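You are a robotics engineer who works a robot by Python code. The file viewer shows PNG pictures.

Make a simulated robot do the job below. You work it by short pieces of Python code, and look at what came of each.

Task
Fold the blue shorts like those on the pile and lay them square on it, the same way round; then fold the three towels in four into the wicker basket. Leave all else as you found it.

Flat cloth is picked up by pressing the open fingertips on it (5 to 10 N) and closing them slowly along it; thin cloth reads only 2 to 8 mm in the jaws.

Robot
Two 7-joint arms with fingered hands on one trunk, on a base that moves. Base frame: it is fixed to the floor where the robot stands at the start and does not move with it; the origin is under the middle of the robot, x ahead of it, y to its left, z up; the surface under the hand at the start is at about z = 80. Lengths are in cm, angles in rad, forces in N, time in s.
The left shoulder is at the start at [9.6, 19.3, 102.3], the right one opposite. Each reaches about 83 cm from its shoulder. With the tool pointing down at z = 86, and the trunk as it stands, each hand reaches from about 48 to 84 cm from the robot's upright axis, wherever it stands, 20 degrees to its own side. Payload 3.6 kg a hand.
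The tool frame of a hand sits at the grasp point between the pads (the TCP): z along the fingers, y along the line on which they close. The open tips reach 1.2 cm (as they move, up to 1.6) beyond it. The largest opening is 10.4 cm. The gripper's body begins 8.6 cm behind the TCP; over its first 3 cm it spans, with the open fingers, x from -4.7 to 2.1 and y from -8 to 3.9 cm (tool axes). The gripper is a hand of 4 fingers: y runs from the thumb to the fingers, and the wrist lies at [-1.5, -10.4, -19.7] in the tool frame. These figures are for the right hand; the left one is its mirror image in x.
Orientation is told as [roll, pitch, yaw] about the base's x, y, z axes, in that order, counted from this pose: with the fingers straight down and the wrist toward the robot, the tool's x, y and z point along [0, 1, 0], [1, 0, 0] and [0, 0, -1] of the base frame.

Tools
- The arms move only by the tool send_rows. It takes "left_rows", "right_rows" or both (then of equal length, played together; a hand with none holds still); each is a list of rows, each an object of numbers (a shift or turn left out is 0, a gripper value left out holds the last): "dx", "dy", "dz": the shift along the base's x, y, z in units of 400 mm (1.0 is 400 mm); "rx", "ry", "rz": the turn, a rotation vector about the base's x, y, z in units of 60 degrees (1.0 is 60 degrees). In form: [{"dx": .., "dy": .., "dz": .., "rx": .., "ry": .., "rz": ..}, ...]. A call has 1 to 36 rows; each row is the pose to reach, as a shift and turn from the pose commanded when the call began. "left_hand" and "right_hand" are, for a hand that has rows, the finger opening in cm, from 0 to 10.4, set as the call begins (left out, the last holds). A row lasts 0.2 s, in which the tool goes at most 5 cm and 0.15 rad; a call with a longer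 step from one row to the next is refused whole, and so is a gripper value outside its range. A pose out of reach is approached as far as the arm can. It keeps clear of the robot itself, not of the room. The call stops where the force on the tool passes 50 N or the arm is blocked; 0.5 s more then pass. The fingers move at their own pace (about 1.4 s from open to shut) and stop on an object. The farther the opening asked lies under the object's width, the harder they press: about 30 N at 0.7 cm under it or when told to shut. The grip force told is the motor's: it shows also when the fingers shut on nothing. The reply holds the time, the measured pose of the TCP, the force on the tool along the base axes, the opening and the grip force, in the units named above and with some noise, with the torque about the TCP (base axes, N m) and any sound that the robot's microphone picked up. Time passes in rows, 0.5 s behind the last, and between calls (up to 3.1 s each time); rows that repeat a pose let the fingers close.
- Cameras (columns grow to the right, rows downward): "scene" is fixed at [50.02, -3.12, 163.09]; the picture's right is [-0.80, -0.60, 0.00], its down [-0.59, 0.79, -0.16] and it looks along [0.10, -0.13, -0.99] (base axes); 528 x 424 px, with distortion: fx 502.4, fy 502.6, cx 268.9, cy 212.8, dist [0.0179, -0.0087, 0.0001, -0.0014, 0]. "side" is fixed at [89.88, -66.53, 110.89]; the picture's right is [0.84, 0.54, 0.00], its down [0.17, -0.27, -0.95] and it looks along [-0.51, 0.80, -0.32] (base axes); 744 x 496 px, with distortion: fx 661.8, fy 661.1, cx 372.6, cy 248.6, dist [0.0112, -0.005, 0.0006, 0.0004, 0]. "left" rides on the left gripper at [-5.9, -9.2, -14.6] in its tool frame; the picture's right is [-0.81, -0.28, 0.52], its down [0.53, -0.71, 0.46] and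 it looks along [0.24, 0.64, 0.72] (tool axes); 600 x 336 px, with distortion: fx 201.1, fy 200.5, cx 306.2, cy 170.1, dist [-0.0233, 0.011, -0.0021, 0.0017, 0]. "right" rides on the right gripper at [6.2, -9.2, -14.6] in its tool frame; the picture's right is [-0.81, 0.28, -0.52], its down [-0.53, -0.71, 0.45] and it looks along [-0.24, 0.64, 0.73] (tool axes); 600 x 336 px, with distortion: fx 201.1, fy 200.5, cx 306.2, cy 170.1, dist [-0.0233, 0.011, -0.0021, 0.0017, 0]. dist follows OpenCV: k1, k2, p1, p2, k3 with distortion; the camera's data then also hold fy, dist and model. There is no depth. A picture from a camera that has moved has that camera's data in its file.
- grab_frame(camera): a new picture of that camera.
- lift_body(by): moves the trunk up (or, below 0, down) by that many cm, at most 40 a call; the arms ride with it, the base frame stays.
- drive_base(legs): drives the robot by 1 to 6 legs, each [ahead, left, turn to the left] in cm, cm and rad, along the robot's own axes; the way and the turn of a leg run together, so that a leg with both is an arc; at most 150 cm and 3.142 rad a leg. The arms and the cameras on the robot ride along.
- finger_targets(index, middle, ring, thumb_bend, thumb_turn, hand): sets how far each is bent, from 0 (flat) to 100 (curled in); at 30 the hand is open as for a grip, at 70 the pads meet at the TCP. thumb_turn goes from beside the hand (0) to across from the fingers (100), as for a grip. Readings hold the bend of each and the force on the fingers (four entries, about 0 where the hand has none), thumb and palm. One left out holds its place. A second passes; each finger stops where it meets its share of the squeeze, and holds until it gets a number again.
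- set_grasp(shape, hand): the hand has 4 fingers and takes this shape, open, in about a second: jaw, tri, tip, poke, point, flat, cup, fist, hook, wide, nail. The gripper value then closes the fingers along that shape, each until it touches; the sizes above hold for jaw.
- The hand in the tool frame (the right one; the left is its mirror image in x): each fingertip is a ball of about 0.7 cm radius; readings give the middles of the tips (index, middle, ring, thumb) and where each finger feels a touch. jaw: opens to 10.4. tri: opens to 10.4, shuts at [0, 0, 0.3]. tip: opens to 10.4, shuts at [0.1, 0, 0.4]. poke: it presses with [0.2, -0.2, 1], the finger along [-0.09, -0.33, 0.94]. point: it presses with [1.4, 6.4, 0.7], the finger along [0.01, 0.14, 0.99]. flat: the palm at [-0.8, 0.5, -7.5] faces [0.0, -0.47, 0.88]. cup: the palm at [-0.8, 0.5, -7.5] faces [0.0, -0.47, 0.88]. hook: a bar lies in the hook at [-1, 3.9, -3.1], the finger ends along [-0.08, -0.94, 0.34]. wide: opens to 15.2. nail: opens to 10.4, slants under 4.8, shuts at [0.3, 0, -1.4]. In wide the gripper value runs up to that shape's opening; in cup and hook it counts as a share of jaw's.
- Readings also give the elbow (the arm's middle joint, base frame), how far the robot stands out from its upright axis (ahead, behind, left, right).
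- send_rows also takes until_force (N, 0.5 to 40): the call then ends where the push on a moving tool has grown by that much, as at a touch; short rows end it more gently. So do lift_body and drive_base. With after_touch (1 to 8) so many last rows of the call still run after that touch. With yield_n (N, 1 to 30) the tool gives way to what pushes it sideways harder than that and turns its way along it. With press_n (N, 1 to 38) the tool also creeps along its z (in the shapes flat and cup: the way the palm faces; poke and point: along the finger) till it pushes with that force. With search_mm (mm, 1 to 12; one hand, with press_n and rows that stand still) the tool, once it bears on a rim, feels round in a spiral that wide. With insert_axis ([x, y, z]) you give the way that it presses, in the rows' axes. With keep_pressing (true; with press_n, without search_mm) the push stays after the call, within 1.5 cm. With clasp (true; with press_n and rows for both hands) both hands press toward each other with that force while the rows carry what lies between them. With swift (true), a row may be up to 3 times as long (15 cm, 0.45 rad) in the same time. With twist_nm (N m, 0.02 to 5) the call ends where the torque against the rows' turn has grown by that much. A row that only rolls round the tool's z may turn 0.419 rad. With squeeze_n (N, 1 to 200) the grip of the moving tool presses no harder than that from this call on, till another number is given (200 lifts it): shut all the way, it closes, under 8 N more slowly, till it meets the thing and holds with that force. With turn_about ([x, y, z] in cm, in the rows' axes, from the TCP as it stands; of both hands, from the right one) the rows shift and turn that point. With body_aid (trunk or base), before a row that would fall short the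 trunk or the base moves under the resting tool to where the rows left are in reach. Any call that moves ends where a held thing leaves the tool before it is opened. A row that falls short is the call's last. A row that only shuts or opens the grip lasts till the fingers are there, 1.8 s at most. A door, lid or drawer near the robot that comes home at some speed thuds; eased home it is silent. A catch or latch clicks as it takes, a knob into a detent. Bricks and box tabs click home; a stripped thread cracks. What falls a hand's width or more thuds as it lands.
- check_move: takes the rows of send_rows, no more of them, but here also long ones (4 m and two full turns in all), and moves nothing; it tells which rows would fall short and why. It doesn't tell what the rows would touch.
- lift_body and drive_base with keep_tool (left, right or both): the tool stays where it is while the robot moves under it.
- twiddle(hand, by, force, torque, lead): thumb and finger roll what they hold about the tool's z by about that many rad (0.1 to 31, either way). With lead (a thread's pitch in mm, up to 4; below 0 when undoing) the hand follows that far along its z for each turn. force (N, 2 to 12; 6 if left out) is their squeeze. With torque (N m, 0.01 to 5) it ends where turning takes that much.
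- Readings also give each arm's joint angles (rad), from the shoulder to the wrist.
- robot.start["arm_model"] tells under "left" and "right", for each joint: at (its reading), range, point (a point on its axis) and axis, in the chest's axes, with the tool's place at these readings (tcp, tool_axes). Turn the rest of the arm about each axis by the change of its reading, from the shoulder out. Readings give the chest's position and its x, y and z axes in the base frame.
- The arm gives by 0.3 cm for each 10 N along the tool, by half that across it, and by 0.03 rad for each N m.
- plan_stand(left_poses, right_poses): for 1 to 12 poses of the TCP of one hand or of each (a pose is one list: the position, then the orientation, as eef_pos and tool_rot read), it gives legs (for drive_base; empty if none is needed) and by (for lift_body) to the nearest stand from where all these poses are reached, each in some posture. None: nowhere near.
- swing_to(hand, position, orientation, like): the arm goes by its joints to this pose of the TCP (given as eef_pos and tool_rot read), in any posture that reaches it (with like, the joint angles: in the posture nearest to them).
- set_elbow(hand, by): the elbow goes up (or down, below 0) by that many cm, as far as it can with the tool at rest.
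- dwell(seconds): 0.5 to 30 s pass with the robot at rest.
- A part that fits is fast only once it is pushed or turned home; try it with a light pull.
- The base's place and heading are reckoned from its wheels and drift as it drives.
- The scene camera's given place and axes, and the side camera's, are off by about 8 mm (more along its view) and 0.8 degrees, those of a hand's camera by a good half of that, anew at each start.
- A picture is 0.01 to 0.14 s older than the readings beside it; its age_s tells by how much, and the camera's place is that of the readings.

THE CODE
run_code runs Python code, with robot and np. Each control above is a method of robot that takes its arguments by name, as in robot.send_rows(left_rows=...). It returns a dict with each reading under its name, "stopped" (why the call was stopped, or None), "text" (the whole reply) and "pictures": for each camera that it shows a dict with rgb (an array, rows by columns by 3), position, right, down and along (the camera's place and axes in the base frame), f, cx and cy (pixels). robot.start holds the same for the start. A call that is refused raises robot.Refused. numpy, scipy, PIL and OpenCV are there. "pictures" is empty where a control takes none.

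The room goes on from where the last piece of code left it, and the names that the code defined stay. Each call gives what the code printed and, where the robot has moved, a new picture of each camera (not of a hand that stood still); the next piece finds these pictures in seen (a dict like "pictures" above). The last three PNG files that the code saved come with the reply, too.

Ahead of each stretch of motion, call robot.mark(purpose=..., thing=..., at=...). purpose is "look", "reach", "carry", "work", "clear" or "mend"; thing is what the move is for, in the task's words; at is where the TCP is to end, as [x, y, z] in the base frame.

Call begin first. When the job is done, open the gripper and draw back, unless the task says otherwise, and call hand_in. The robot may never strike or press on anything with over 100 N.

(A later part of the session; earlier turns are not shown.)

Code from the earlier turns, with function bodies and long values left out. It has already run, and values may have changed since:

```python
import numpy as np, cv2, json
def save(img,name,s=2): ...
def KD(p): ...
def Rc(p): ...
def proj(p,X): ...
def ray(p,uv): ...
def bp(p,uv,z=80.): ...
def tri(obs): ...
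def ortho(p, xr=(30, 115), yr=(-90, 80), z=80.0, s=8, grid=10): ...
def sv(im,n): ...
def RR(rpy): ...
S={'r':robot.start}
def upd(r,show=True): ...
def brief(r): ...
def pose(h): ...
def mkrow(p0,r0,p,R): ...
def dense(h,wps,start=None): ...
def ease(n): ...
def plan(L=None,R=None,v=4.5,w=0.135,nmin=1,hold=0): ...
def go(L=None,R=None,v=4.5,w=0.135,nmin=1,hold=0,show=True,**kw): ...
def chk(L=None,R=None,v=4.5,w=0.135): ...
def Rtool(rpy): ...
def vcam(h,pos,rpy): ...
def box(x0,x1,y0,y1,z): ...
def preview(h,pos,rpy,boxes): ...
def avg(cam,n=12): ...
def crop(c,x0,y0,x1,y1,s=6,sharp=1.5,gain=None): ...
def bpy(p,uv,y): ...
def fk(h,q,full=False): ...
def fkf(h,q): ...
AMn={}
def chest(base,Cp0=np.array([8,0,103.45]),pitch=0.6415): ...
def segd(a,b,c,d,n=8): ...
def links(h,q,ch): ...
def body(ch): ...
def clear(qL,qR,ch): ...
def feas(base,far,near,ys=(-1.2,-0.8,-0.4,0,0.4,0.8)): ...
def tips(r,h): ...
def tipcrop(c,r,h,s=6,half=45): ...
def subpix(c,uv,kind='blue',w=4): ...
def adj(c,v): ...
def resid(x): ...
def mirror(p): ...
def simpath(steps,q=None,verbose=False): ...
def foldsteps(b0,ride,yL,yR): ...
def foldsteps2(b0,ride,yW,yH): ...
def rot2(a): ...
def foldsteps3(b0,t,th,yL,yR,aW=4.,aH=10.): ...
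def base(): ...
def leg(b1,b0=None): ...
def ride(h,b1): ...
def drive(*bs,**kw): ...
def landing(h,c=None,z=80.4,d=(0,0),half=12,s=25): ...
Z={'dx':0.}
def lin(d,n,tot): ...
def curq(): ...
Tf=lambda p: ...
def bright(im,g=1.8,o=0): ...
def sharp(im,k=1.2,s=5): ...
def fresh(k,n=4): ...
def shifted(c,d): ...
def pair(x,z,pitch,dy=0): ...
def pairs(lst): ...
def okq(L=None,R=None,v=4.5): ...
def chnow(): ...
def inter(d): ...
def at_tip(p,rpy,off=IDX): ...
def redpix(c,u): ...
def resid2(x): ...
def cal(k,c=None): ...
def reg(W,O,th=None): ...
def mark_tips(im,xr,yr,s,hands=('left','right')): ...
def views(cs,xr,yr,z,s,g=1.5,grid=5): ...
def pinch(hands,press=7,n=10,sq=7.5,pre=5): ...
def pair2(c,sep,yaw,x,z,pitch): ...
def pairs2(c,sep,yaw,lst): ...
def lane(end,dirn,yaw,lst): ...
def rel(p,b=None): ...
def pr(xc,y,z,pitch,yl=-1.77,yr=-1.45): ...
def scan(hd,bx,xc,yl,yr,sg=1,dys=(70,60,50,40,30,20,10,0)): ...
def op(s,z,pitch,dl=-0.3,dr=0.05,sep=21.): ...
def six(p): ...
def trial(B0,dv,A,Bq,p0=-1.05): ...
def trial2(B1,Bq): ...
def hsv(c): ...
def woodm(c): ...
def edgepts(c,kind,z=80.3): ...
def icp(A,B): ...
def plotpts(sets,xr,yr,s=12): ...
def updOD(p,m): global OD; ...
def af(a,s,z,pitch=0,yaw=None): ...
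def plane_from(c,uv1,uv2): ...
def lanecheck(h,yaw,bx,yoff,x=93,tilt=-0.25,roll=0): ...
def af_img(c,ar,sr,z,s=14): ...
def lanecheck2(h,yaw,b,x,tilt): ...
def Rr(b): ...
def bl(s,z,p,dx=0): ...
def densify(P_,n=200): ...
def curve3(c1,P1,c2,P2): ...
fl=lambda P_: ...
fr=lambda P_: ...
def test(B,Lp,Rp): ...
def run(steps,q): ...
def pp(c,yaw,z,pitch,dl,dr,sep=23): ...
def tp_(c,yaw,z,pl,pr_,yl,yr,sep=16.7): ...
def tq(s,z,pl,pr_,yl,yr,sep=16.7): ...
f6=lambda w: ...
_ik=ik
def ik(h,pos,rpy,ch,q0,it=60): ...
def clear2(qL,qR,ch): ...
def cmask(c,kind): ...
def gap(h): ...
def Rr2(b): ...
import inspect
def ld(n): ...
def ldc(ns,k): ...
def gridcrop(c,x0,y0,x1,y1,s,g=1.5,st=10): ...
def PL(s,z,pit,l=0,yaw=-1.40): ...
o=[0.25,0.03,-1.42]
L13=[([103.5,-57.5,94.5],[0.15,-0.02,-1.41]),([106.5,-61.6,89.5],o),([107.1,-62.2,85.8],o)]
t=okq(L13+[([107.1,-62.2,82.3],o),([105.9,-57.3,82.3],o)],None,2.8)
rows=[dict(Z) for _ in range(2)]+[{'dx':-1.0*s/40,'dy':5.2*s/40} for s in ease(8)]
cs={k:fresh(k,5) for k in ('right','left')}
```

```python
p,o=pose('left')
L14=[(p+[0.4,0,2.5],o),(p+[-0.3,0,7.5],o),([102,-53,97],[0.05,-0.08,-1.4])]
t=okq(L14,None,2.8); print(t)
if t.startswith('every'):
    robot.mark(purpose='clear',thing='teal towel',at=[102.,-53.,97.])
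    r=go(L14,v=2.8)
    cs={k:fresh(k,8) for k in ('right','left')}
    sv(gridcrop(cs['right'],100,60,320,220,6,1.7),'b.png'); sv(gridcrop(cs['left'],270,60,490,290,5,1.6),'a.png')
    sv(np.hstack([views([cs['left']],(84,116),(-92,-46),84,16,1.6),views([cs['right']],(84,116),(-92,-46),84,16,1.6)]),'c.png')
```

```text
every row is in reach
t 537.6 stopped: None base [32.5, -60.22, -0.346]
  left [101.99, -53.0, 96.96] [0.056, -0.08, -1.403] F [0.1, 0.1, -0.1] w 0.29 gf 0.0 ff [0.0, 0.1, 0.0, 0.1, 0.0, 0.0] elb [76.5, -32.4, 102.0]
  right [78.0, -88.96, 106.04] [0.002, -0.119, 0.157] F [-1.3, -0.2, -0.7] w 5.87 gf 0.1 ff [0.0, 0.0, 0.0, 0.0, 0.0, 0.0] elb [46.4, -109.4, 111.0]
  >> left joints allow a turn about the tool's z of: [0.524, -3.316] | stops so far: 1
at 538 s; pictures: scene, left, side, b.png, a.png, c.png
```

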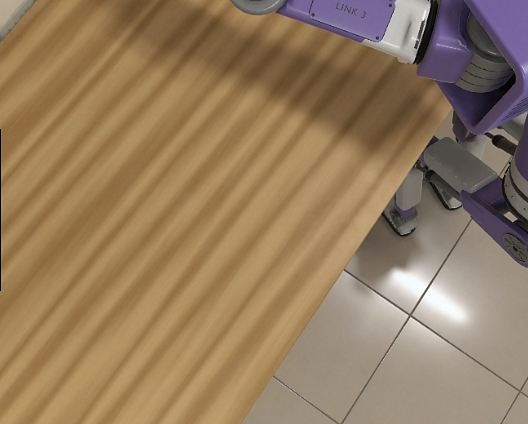

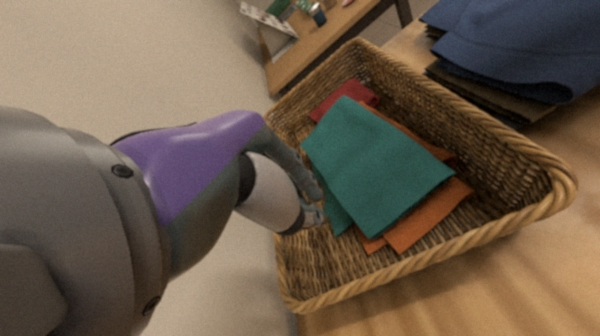

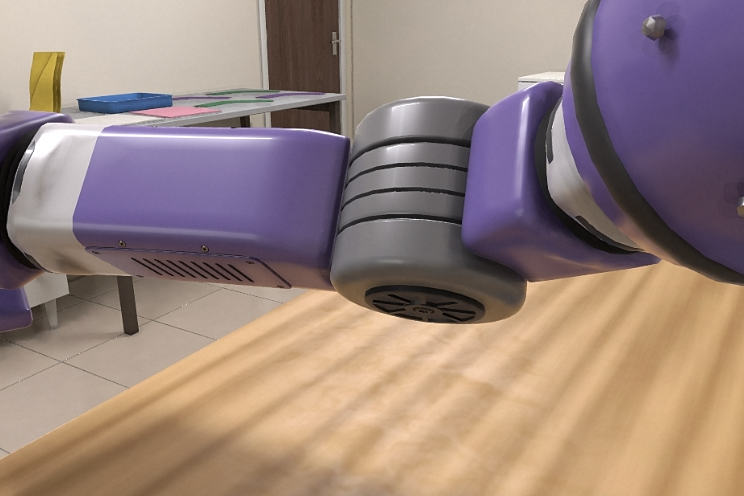

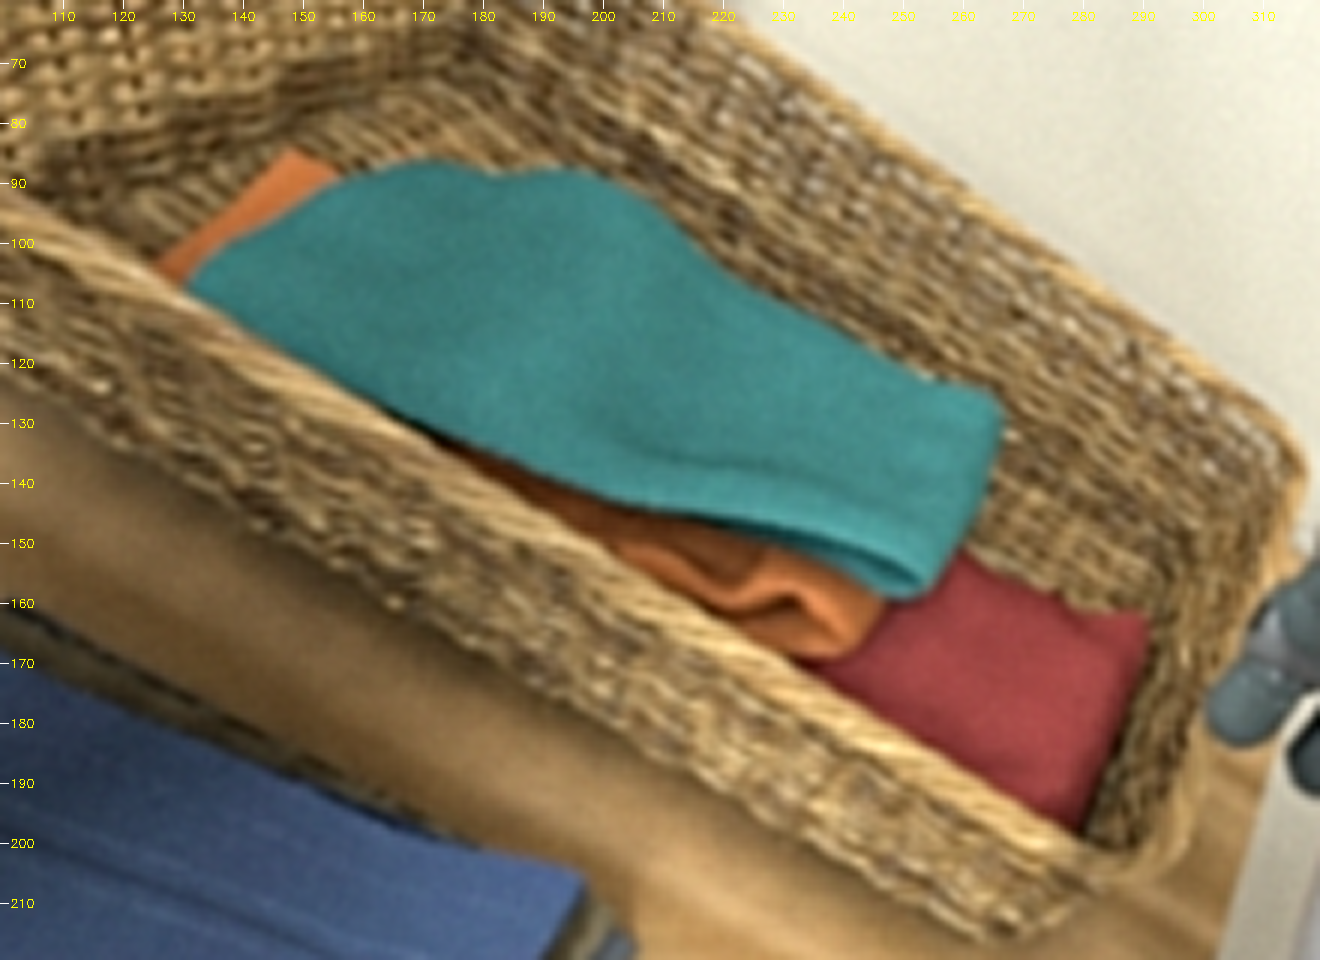

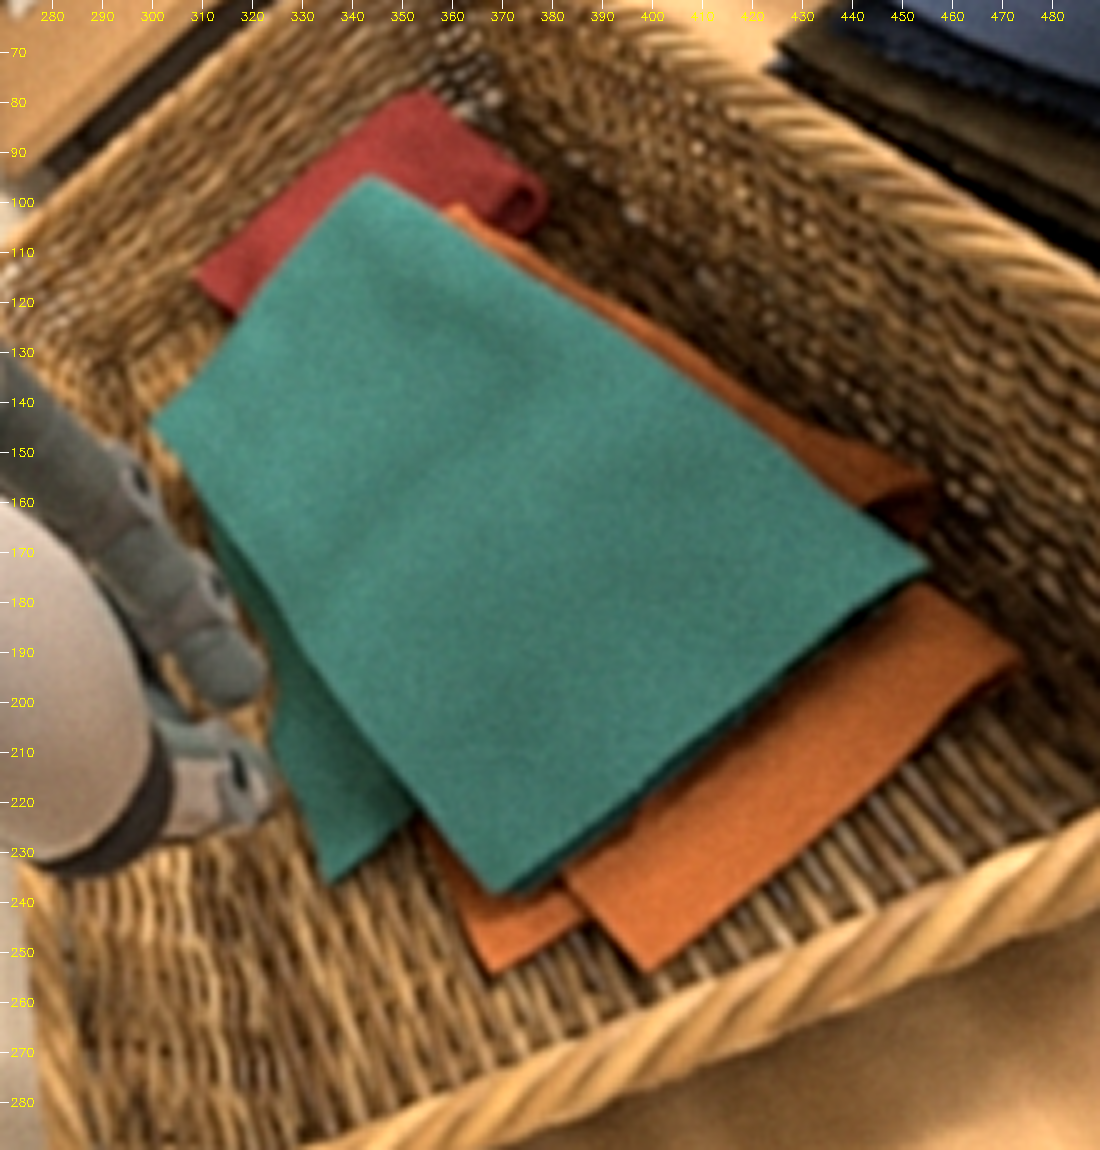

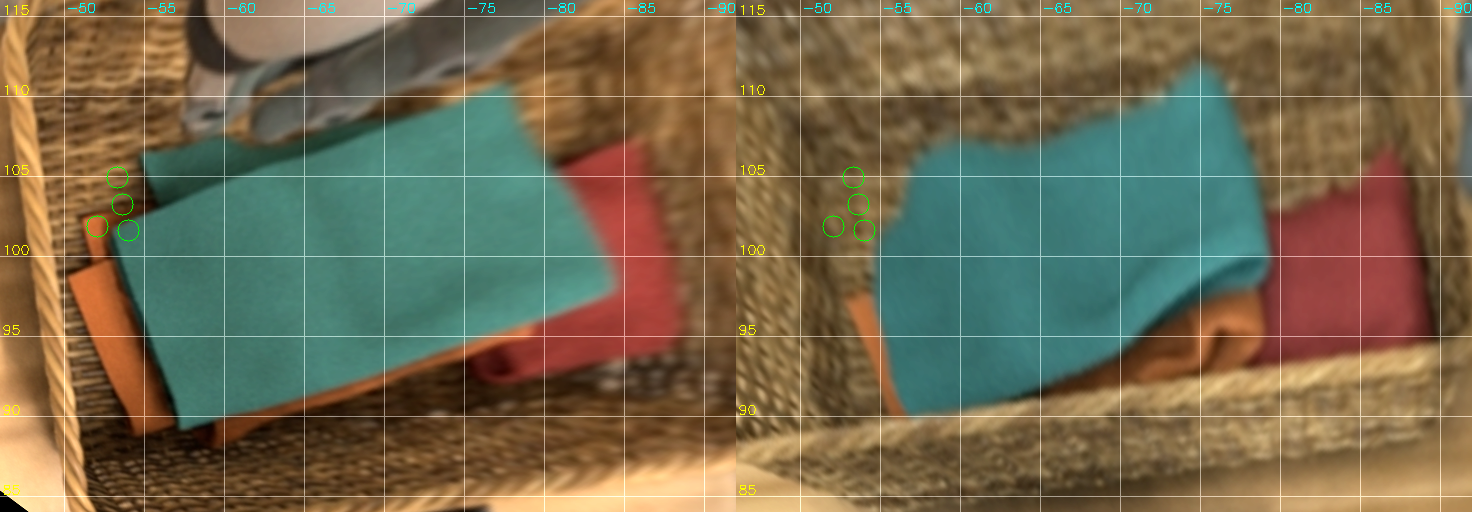

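```python
cL11=cs['left']; cR11=cs['right']
def tealmask(c):
    a=c['f32']; return (a[...,1]>a[...,0]*1.25)&(a[...,2]>a[...,0]*1.15)&(a[...,1]>25)
mR=tealmask(cR11)
def zmax(cA_,uv,cB_,mB):
    best=None
    for z in np.arange(80.8,92,0.1):
        X=bp(cA_,[uv],z); q=proj(cB_,X)[0]
        if mB[int(round(q[1])),int(round(q[0]))]: best=X[0]
    return best
for uv in [(369,238),(360,228),(350,215),(340,202),(331,190),(324,178),(316,166),(308,154),(300,144),(336,235),(324,208)]:
    b=zmax(cL11,uv,cR11,mR); print(uv,None if b is None else b.round(1))
for nm,a,b in [('top near',(455,173),(131,107)),('or far2',(399,254),(148,85)),('fold far',(300,144),(266,127)),('fold near',(344,95),(252,158))]:
    X,e=tri([(cL11,a),(cR11,b)]); print(nm,X.round(1),e)
print(bp(cL11,[(336,235),(352,222),(368,254),(399,254)],81.3).round(1))
sv(gridcrop(cL11,295,140,425,265,9,2.2),'a.png')
```

```text
(369, 238) [102.1 -53.5  82.5]
(360, 228) [102.7 -55.   83.2]
(350, 215) [103.2 -56.9  84.3]
(340, 202) [103.7 -58.7  85.7]
(331, 190) [104.5 -61.   86.2]
(324, 178) [106.1 -65.   84.6]
(316, 166) [107.  -68.1  85. ]
(308, 154) [108.5 -72.3  84.8]
(300, 144) [109.6 -75.5  85.6]
(336, 235) [107.  -55.6  82.3]
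(324, 208) [107.5 -60.   83.7]
top near [ 89.6 -57.   84.6] [array([-2.9, -0.3]), array([-2.,  0.])]
or far2 [ 99.2 -50.8  81.5] [array([-0.1, -0. ]), array([-0.1,  0. ])]
fold far [109.9 -75.9  85.3] [array([-0.4, -0.1]), array([-0.3,  0.2])]
fold near [ 97.1 -79.5  86.8] [array([1.4, 0.3]), array([ 1.1, -0.6])]
[[107.5 -56.   81.3]
 [104.3 -57.1  81.3]
 [103.2 -51.9  81.3]
 [ 99.2 -50.8  81.3]]
at 538 s; pictures: a.png
```

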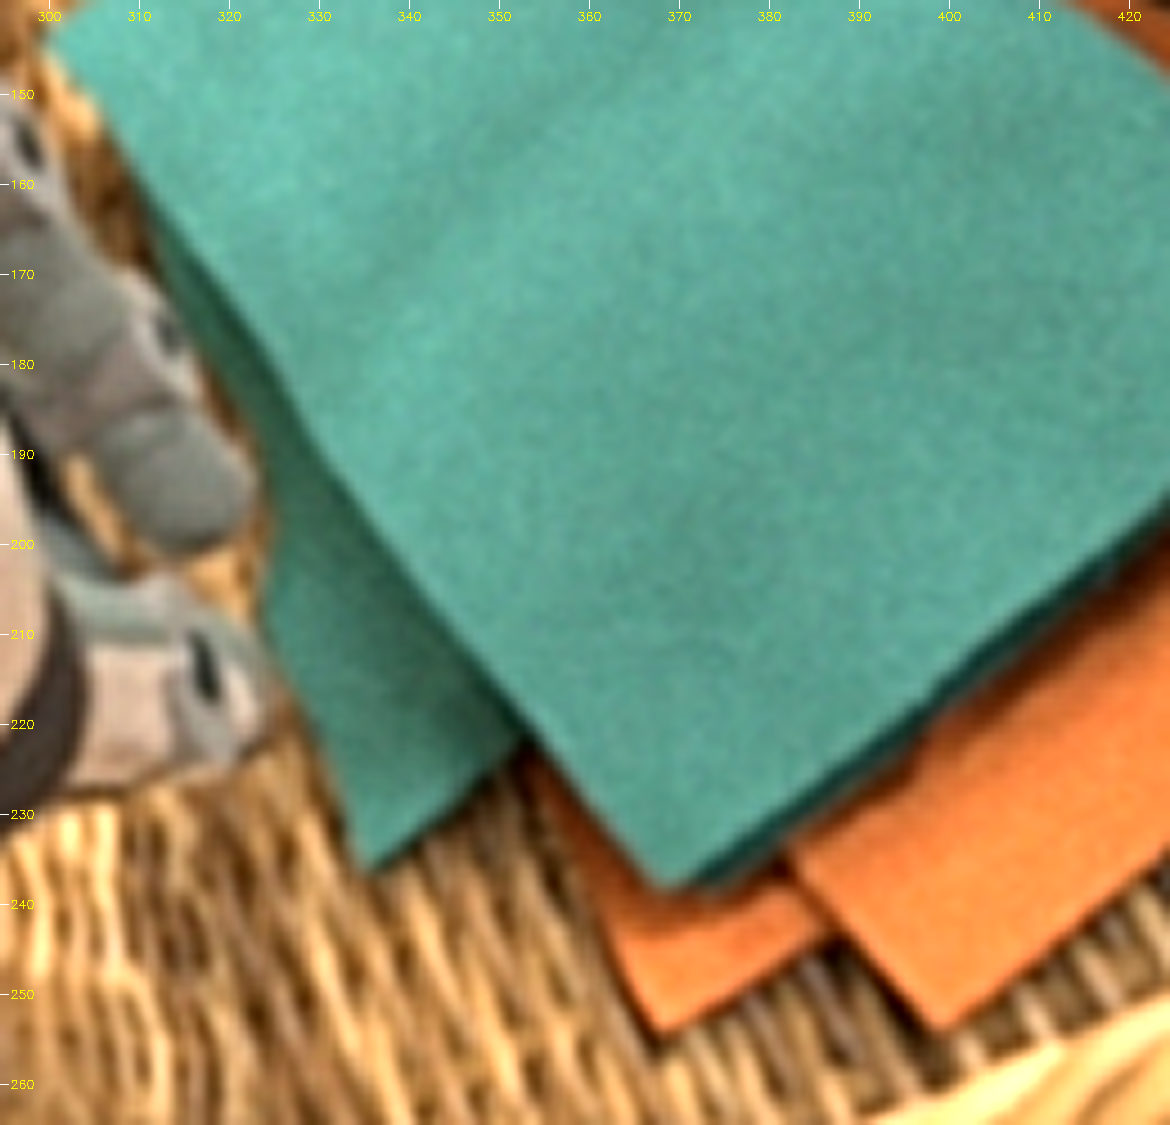

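```python
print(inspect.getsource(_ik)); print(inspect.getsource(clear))
for h in('left','right'):
    m=robot.start['arm_model'][h]; js=m['joints'] if 'joints' in m else m
    try: print(h,[j['range'] for j in js])
    except Exception as e: print(type(m),list(m.keys()) if isinstance(m,dict) else m)
print(curq())
```

```text
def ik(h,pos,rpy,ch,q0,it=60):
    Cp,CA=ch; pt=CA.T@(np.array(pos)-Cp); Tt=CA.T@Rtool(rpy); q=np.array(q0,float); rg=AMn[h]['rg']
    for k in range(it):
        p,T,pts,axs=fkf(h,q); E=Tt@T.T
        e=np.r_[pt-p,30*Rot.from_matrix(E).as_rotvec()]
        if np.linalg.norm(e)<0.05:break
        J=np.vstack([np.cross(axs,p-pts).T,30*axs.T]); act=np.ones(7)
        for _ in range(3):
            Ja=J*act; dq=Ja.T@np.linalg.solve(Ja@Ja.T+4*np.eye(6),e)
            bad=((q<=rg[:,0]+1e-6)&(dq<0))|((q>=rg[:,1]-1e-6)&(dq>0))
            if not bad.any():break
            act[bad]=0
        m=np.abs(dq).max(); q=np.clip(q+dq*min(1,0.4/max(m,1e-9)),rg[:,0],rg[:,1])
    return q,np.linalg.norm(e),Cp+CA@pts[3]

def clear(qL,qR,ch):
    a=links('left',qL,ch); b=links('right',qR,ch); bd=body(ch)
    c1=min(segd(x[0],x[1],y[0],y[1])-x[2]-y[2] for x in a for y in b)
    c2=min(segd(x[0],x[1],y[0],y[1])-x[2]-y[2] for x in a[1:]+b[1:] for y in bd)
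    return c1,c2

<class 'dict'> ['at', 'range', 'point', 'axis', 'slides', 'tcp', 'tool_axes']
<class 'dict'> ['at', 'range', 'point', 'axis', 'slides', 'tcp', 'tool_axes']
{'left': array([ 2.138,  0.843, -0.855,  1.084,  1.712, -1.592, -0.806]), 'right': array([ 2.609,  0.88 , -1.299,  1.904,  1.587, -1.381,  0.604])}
at 538 s; pictures: none, as the robot has not moved
```

```python
print(AMn['left']['rg'].round(2).tolist()); print(AMn['right']['rg'].round(2).tolist())
B0=tuple(base()); BT=(30,-36,0.0); BB=(34,-72,0.12)
Rp0=[78,-89,106,0,-0.12,0.16]; Rp1=[64,-106,106,0,-0.12,0.1]
Rr=[*ride('right',BT)]
steps=[(B0,[102,-53,97,0.05,-0.08,-1.4],Rp0),
(B0,[103.3,-77.2,85.2,0.1,0,-1.25],Rp0),
(B0,[98.5,-63,106,0,-0.35,-1.35],Rp0),
(B0,[95,-52,115,0,-0.55,-1.45],Rp1),
(B0,[89,-40,111,0,-0.45,-1.5],Rp1),
(BT,[89,-40,111,0,-0.45,-1.5],[76,-68,106,0,-0.12,0.45]),
(BT,[88,-25,95,0,-0.25,-1.57],[76,-66,104,0,-0.12,0.7]),
(BT,[87,0,84,0,0,-1.57],[82,-40,98,0,-0.1,1.2]),
(BT,[87,0,84,0,0,-1.57],[87,-18.5,82.5,0,0,1.57]),
(BT,[87,0,97,0,-0.1,-1.57],[87,-18.5,97,0,-0.1,1.57]),
(BB,[93,-44,97,0,-0.1,-1.45],[95,-62.5,97,0,-0.1,1.69]),
(BB,[97,-56,97,0,-0.1,-1.35],[101,-74,97,0,-0.1,1.79]),
(BB,[97,-56,86,0,0,-1.35],[101,-74,87,0,0,1.79])]
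run(steps,curq())
```

```text
[[-1.15, 2.97], [-0.4, 2.57], [-2.57, 2.57], [0.03, 2.51], [-2.86, 2.86], [-2.01, 2.01], [-3.0, 3.0]]
[[-1.15, 2.97], [-0.4, 2.57], [-2.57, 2.57], [0.03, 2.51], [-2.86, 2.86], [-2.01, 2.01], [-3.0, 3.0]]
[ 32.5 -60.2  -0.3] [102 -53  97] [0. 0.] [26.5 10.6] [[77.0, -32.0, 102.0], [46.0, -109.0, 111.0]] [ 2.1  0.8 -0.9  1.1  1.7 -1.6 -0.8] [ 2.6  0.9 -1.3  1.9  1.6 -1.4  0.6]
[ 32.5 -60.2  -0.3] [103. -77.  85.] [0. 0.] [18.3 10.6] [[79.0, -48.0, 99.0], [46.0, -109.0, 111.0]] [ 2.1  0.3 -1.1  0.9  1.4 -1.2 -0.4] [ 2.6  0.9 -1.3  1.9  1.6 -1.4  0.6]
[ 32.5 -60.2  -0.3] [ 98. -63. 106.] [0. 0.] [25.1 10.6] [[77.0, -34.0, 103.0], [46.0, -109.0, 111.0]] [ 2.1  0.8 -0.8  1.3  1.8 -1.4 -0.5] [ 2.6  0.9 -1.3  1.9  1.6 -1.4  0.6]
[ 32.5 -60.2  -0.3] [ 95 -52 115] [0. 0.] [26.5 21.4] [[75.0, -29.0, 105.0], [30.0, -112.0, 106.0]] [ 2.2  0.9 -0.6  1.2  2.  -1.6 -0.6] [ 2.6  1.5 -1.2  1.9  1.8 -1.5  0.1]
[ 32.5 -60.2  -0.3] [ 89 -40 111] [0. 0.] [26.5 21.4] [[69.0, -22.0, 103.0], [30.0, -112.0, 106.0]] [ 2.1  1.2 -0.5  1.2  2.2 -1.8 -0.7] [ 2.6  1.5 -1.2  1.9  1.8 -1.5  0.1]
[ 30. -36.   0.] [ 89 -40 111] [0. 0.] [23.3 19. ] [[70.0, -10.0, 106.0], [46.0, -86.0, 106.0]] [ 2.3  0.3 -0.8  1.1  1.9 -1.4 -0.6] [ 2.6  1.4 -1.2  1.9  1.8 -1.5  0.1]
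[ 30. -36.   0.] [ 88 -25  95] [0. 0.] [26.5 22.6] [[66.0, -0.0, 98.0], [46.0, -86.0, 105.0]] [ 2.   0.6 -0.8  1.3  1.9 -1.6 -0.9] [ 2.5  1.4 -1.2  1.9  2.  -1.4 -0.1]
[ 30. -36.   0.] [87  0 84] [0. 0.] [26.5 13.9] [[61.0, 6.0, 98.0], [64.0, -75.0, 107.0]] [ 1.9  0.9 -0.9  1.   1.8 -1.8 -1.5] [ 2.4  0.8 -1.3  1.8  1.9 -1.1 -0.1]
[ 30. -36.   0.] [87  0 84] [0. 0.] [10.6 15.9] [[61.0, 6.0, 98.0], [71.0, -52.0, 101.0]] [ 1.9  0.9 -0.9  1.   1.8 -1.8 -1.5] [ 2.2 -0.  -1.5  1.   1.8 -1.1 -0.6]
[ 30. -36.   0.] [87  0 97] [0. 0.] [10.5 12.4] [[63.0, 4.0, 105.0], [70.0, -52.0, 107.0]] [ 2.3  0.8 -1.   0.7  1.9 -2.  -1.4] [ 2.4 -0.  -1.3  0.9  2.  -1.2 -0.6]
[ 34.  -72.    0.1] [ 93 -44  97] [0. 0.] [10.6 18.7] [[66.0, -33.0, 104.0], [77.0, -92.0, 106.0]] [ 2.2  0.6 -1.   0.8  1.9 -1.8 -1.2] [ 2.3  0.3 -1.3  1.   2.  -1.4 -0.8]
[ 34.  -72.    0.1] [ 97 -56  97] [0.  0.5] [10.4 14.7] [[70.0, -38.0, 105.0], [76.0, -88.0, 109.0]] [ 2.2  0.4 -1.   0.9  1.9 -1.6 -0.9] [ 2.4  0.1 -1.3  0.2  2.  -1.8 -1.4]
[ 34.  -72.    0.1] [ 97 -56  86] [0. 0.] [10.5 19.9] [[69.0, -38.0, 99.0], [77.0, -92.0, 103.0]] [ 2.1  0.4 -1.1  1.   1.8 -1.4 -0.9] [ 2.2  0.3 -1.3  0.5  2.  -1.6 -1.4]
at 538 s; pictures: none, as the robot has not moved
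```

```python
o=[0.1,0.03,-1.25]
L15=[([102.6,-66,95.5],[0.08,-0.03,-1.32]),([103.3,-76.6,92],o),([103.3,-77.2,89.3],o)]
t=okq(L15+[([103.3,-77.2,84.8],o)],None,3.5); print(t)
if t.startswith('every'):
    robot.mark(purpose='mend',thing='teal towel (pinch its fold to lay it again, flat)',at=[103.3,-77.2,85.])
    r=go(L15,v=3.5,left_hand=3.6)
    print(tips(S['r'],'left').round(1))
    cs={k:fresh(k,6) for k in ('right','left')}
    sv(gridcrop(cs['right'],200,90,310,200,10,1.7),'b.png'); sv(gridcrop(cs['left'],240,90,460,300,5,1.6),'a.png')
```

```text
every row is in reach
t 540.2 stopped: None base [32.5, -60.22, -0.346]
  left [103.34, -77.22, 89.29] [0.1, 0.032, -1.244] F [-0.1, -0.1, 0.0] w 3.24 gf 0.0 ff [0.1, 0.0, 0.0, 0.0, 0.0, 0.0] elb [79.0, -49.5, 101.3]
  right [78.01, -88.96, 106.04] [0.002, -0.119, 0.157] F [-0.6, 0.2, -0.4] w 5.87 gf 0.1 ff [0.0, 0.0, 0.1, 0.1, 0.0, 0.1] elb [46.4, -109.4, 111.0]
  >> left joints allow a turn about the tool's z of: [0.175, -1.92] | stops so far: 1
[[103.6 -79.8  88.8]
 [105.2 -79.3  88.9]
 [106.7 -78.8  89.5]
 [102.7 -74.8  89.1]]
at 540 s; pictures: scene, left, side, b.png, a.png
```

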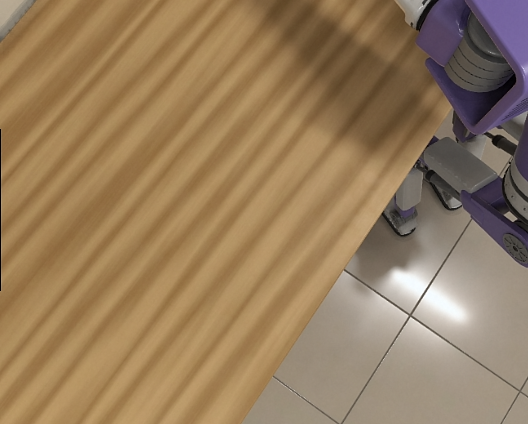

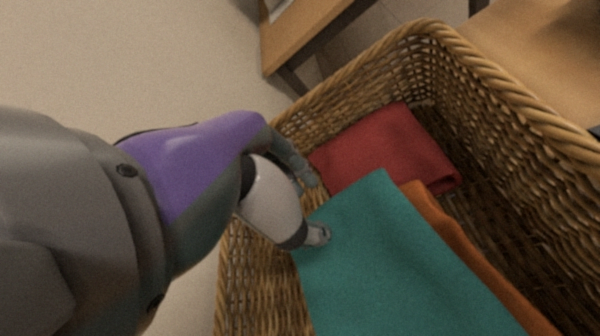

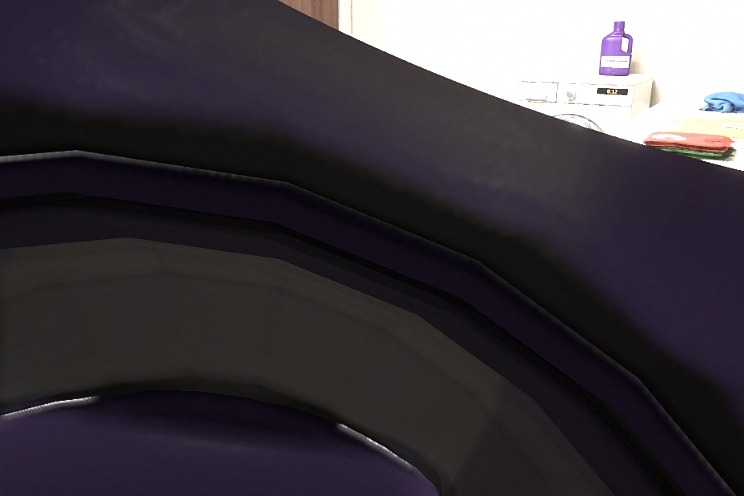

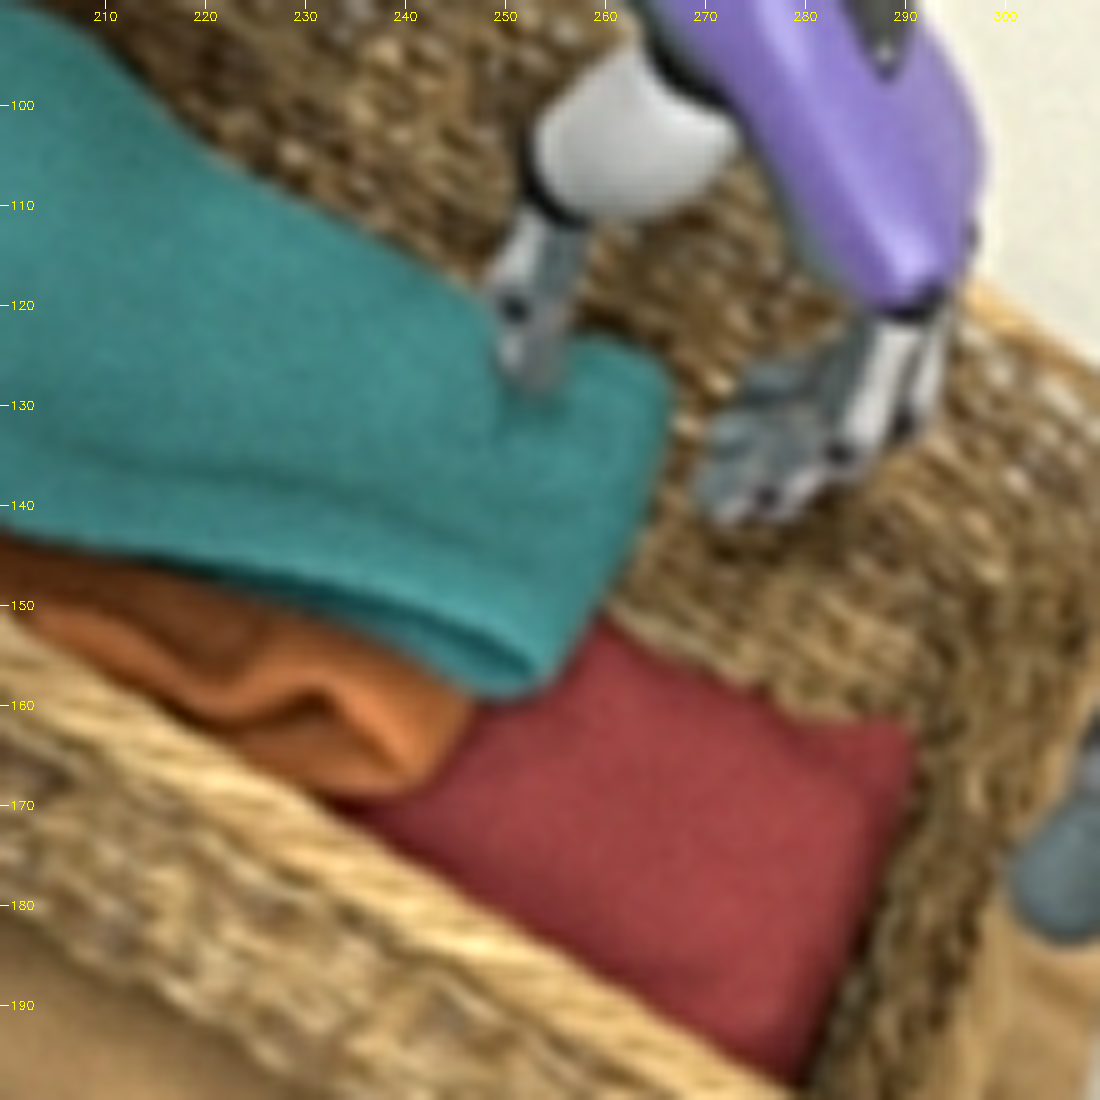

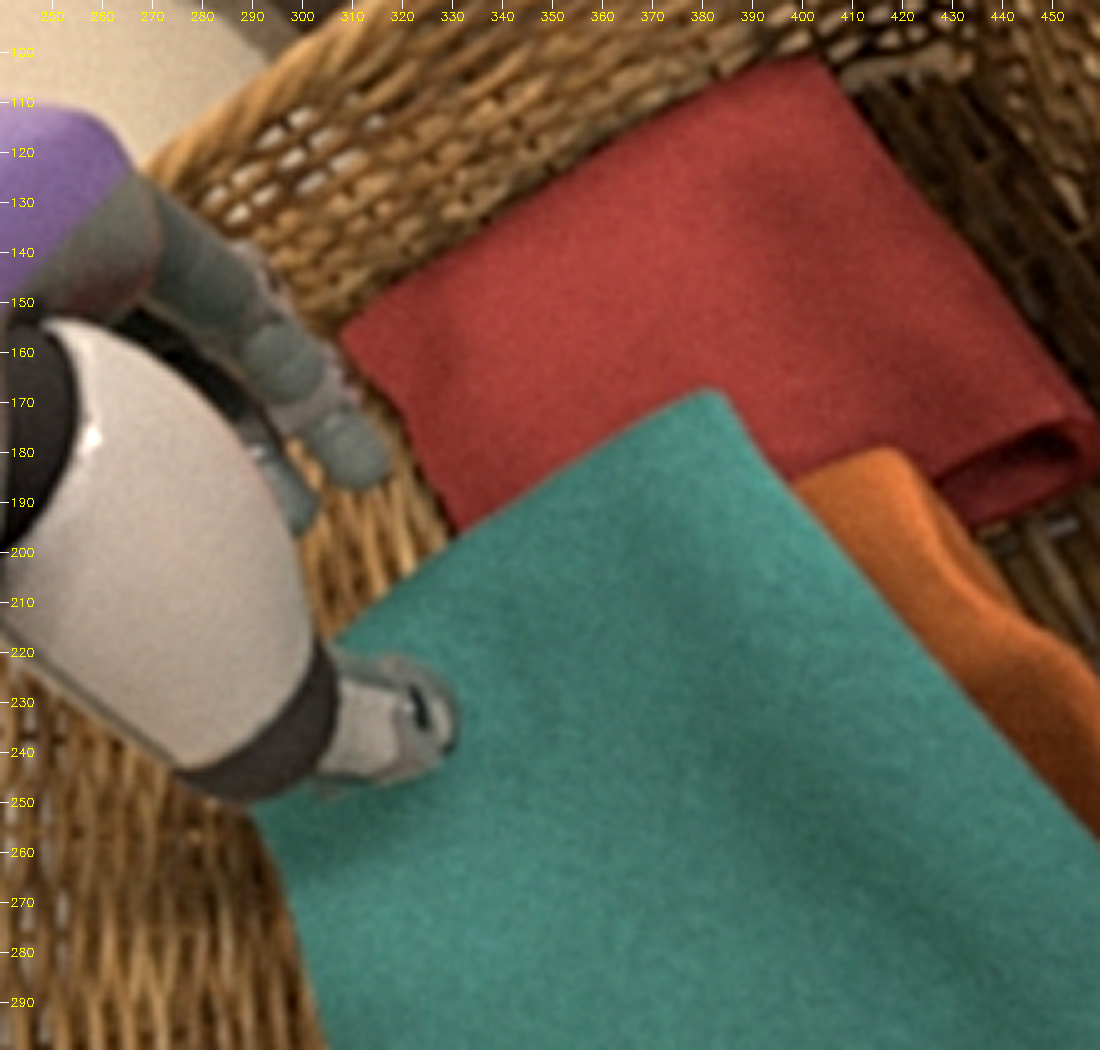

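```python
cL12=cs['left']; cR12=cs['right']; mR=tealmask(cR12)
for nm,a,b in [('teal near',(382,168),(254,156)),('orange near',(418,180),(242,166)),('red far',(308,156),(291,163)),('red near-left',(458,178),(236,171))]:
    X,e=tri([(cL12,a),(cR12,b)]); print(nm,X.round(1),e)
for uv in [(370,172),(350,184),(330,197),(308,217)]:
    print(uv,[bp(cL12,[uv],z)[0].round(1).tolist() for z in(85,86,87)])
for uv in [(258,151),(262,144),(265,137),(266,129)]:
    print(uv,[bp(cR12,[uv],z)[0].round(1).tolist() for z in(85,86,87)])
print(proj(cR12,tips(S['r'],'left')).round(1))
```

```text
teal near [ 97.1 -79.5  87.3] [array([-0.3, -0.2]), array([-0.1,  0. ])]
orange near [ 95.  -78.8  84.6] [array([-1.5, -1.1]), array([-0.7,  0. ])]
red far [107.6 -87.2  83.1] [array([-0.3, -0.2]), array([-0.1,  0.1])]
red near-left [ 92.4 -78.4  84.9] [array([-6.7, -4.9]), array([-3. , -0.3])]
(370, 172) [[98.8, -80.6, 85.0], [98.5, -80.1, 86.0], [98.2, -79.6, 87.0]]
(350, 184) [[101.1, -80.0, 85.0], [100.7, -79.5, 86.0], [100.3, -79.1, 87.0]]
(330, 197) [[103.6, -79.2, 85.0], [103.1, -78.8, 86.0], [102.5, -78.3, 87.0]]
(308, 217) [[106.7, -77.6, 85.0], [106.0, -77.2, 86.0], [105.3, -76.9, 87.0]]
(258, 151) [[101.4, -79.0, 85.0], [100.3, -79.2, 86.0], [99.3, -79.3, 87.0]]
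(262, 144) [[104.2, -78.4, 85.0], [103.1, -78.6, 86.0], [102.0, -78.8, 87.0]]
(265, 137) [[107.0, -77.6, 85.0], [105.8, -77.8, 86.0], [104.6, -78.0, 87.0]]
(266, 129) [[109.8, -76.2, 85.0], [108.5, -76.5, 86.0], [107.3, -76.7, 87.0]]
[[271.8 138.8]
 [273.6 134. ]
 [276.  128.8]
 [253.3 125.5]]
at 540 s; pictures: none, as the robot has not moved
```

```python
o=[0.06,0.03,-1.25]
r=go([([103.5,-78.1,87.5],o),([103.5,-78.1,85.3],o)],v=0.9,until_force=3)
p,_=pose('left')
r=go([([103.4,-77.7,p[2]],o)],nmin=5,left_hand=0,squeeze_n=7.5); print(gap('left'))
r=go([([103.4,-77.7,p[2]+0.2],o)],nmin=3,left_hand=0,squeeze_n=24); print(gap('left'))
if gap('left')>1.6:
    r=go([([103.0,-76.6,88.5],o),([101.9,-73.3,93],[0.03,-0.1,-1.28])],v=2); print(gap('left'))
cs={k:fresh(k,6) for k in ('right','left')}
sv(gridcrop(cs['right'],110,50,310,210,6,1.7),'b.png'); sv(gridcrop(cs['left'],240,90,460,300,4,1.6),'a.png')
```

```text
t 542.6 stopped: None base [32.5, -60.22, -0.346]
  left [103.51, -78.1, 85.33] [0.061, 0.03, -1.255] F [0.0, -0.3, 1.0] w 3.46 gf 0.1 ff [0.1, 0.0, 0.0, 0.0, 0.0, 0.0] elb [78.7, -50.8, 99.6]
  right [77.99, -88.97, 106.04] [0.002, -0.119, 0.157] F [-1.0, 0.1, 0.0] w 5.87 gf 0.1 ff [0.0, 0.0, 0.0, 0.0, 0.0, 0.1] elb [46.4, -109.4, 111.0]
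  >> left joints allow a turn about the tool's z of: [0.175, -1.92] | stops so far: 1
t 544.5 stopped: None base [32.5, -60.22, -0.346]
  left [103.42, -77.69, 85.34] [0.061, 0.031, -1.246] F [0.3, 0.3, 1.7] w 0.0 gf 7.6 ff [0.0, 0.0, 0.1, 0.1, 0.0, 0.0] elb [78.8, -50.2, 99.4]
  right [77.99, -88.96, 106.05] [0.002, -0.119, 0.157] F [-1.0, -0.1, -0.6] w 5.87 gf 0.1 ff [0.0, 0.0, 0.0, 0.0, 0.0, 0.1] elb [46.4, -109.4, 111.0]
  >> left joints allow a turn about the tool's z of: [0.175, -1.92] | stops so far: 1
1.84
t 545.5 stopped: None base [32.5, -60.22, -0.346]
  left [103.38, -77.64, 85.57] [0.061, 0.031, -1.246] F [0.0, 0.7, 1.3] w 0.0 gf 23.9 ff [0.0, 0.1, 0.1, 0.0, 0.1, 0.0] elb [78.8, -50.1, 99.5]
  right [77.99, -88.95, 106.05] [0.002, -0.119, 0.157] F [-0.7, 0.1, -0.6] w 5.87 gf 0.1 ff [0.0, 0.1, 0.0, 0.0, 0.1, 0.0] elb [46.4, -109.4, 111.0]
  >> left joints allow a turn about the tool's z of: [0.175, -1.92] | stops so far: 1
1.63
t 547.3 stopped: None base [32.5, -60.22, -0.346]
  left [101.88, -73.33, 92.87] [0.028, -0.105, -1.283] F [-0.2, 0.1, -0.4] w 0.0 gf 24.2 ff [0.1, 0.0, 0.1, 0.1, 0.1, 0.1] elb [79.2, -43.4, 100.3]
  right [78.0, -88.97, 106.03] [0.002, -0.119, 0.157] F [-0.6, 0.0, -0.5] w 5.87 gf 0.0 ff [0.1, 0.0, 0.0, 0.0, 0.1, 0.0] elb [46.4, -109.4, 111.0]
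  >> left joints allow a turn about the tool's z of: [0.524, -2.443] | stops so far: 1
1.63
at 547 s; pictures: scene, left, side, b.png, a.png
```

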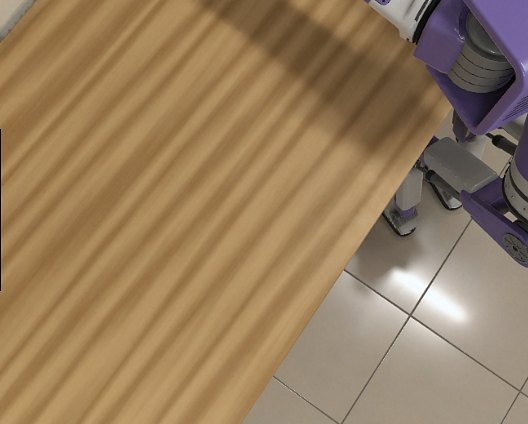

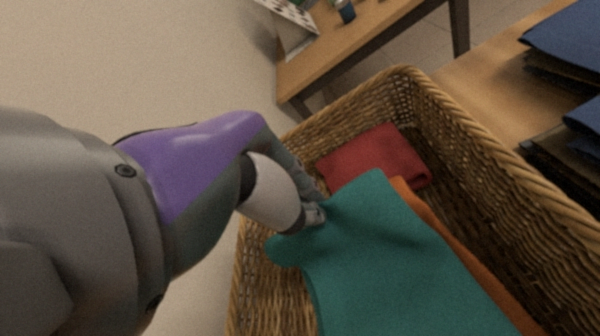

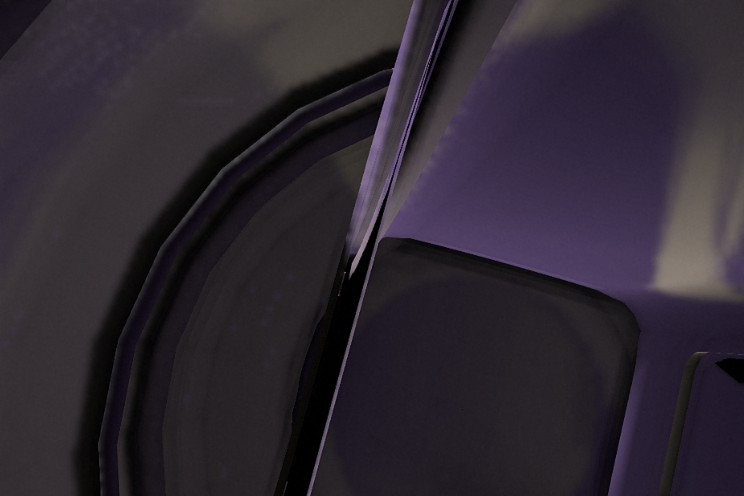

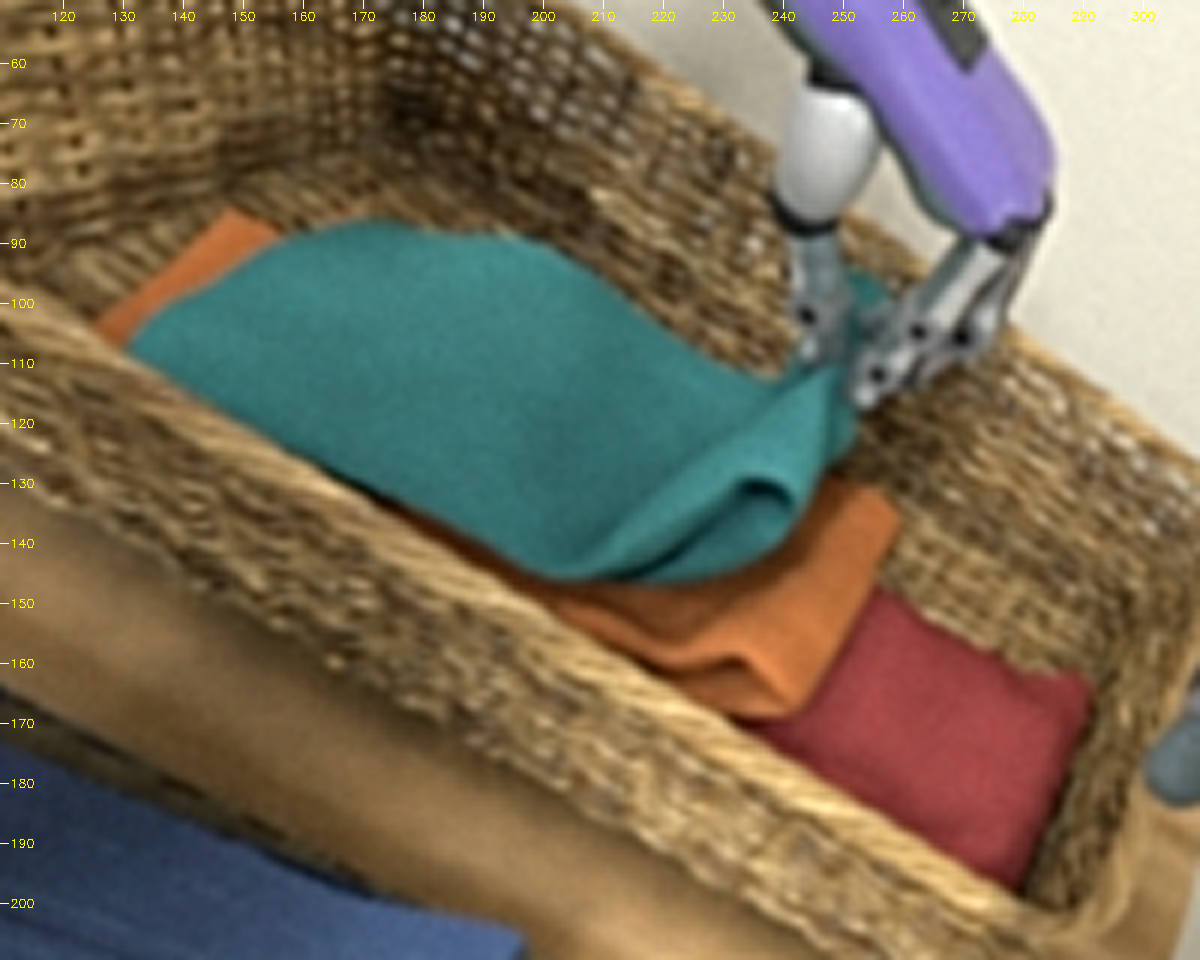

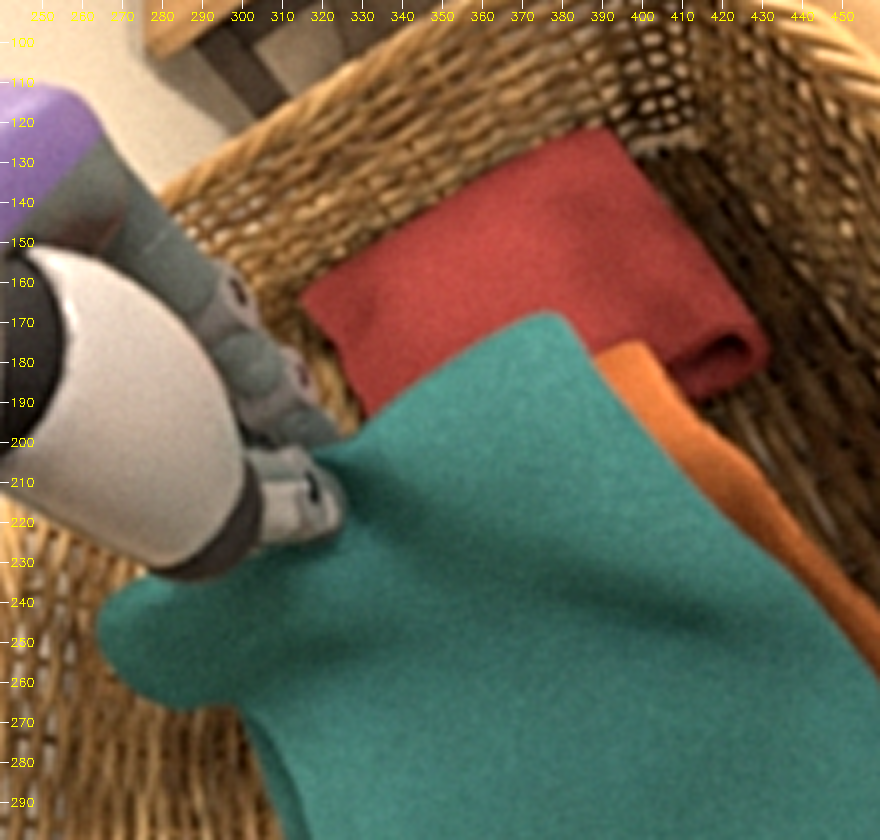

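```python
L16=[([100.2,-68,100],[0,-0.25,-1.33]),([98.3,-62,108],[0,-0.4,-1.38]),([96,-55,115],[0,-0.55,-1.43]),([92.5,-45,116],[0,-0.55,-1.48]),([89,-37,111],[0,-0.45,-1.5])]
R13=[([74,-93,107],[0,-0.12,0.15]),([65,-104,106],[0,-0.12,0.1])]
t=okq(L16,R13,3); print(t)
if t.startswith('every'):
    robot.mark(purpose='mend',thing='teal towel (take it to the table to comb it flat)',at=[89.,-37.,111.])
    r=go(L16,R13,v=3); print(gap('left'))
cs={k:fresh(k,5) for k in ('right','left','side','scene')}
sv(crop(cs['right'],0,0,300,200,4,0.8,gain=(0,1.5)),'b.png')
```

```text
every row is in reach
t 551.9 stopped: None base [32.5, -60.22, -0.346]
  left [89.01, -37.01, 111.05] [0.0, -0.447, -1.501] F [0.0, 0.0, -0.9] w 0.0 gf 24.2 ff [0.0, 0.1, 0.1, 0.1, 0.1, 0.0] elb [69.6, -22.8, 103.4]
  right [64.99, -103.98, 106.02] [-0.002, -0.124, 0.101] F [-0.5, 0.1, -0.6] w 5.87 gf 0.1 ff [0.0, 0.0, 0.0, 0.0, 0.1, 0.0] elb [31.1, -112.5, 105.6]
  >> left joints allow a turn about the tool's z of: [0.175, -1.92] | right joints allow a turn about the tool's z of: [1.222, -1.571] | stops so far: 1
1.58
at 553 s; pictures: scene, right, left, side, b.png
```

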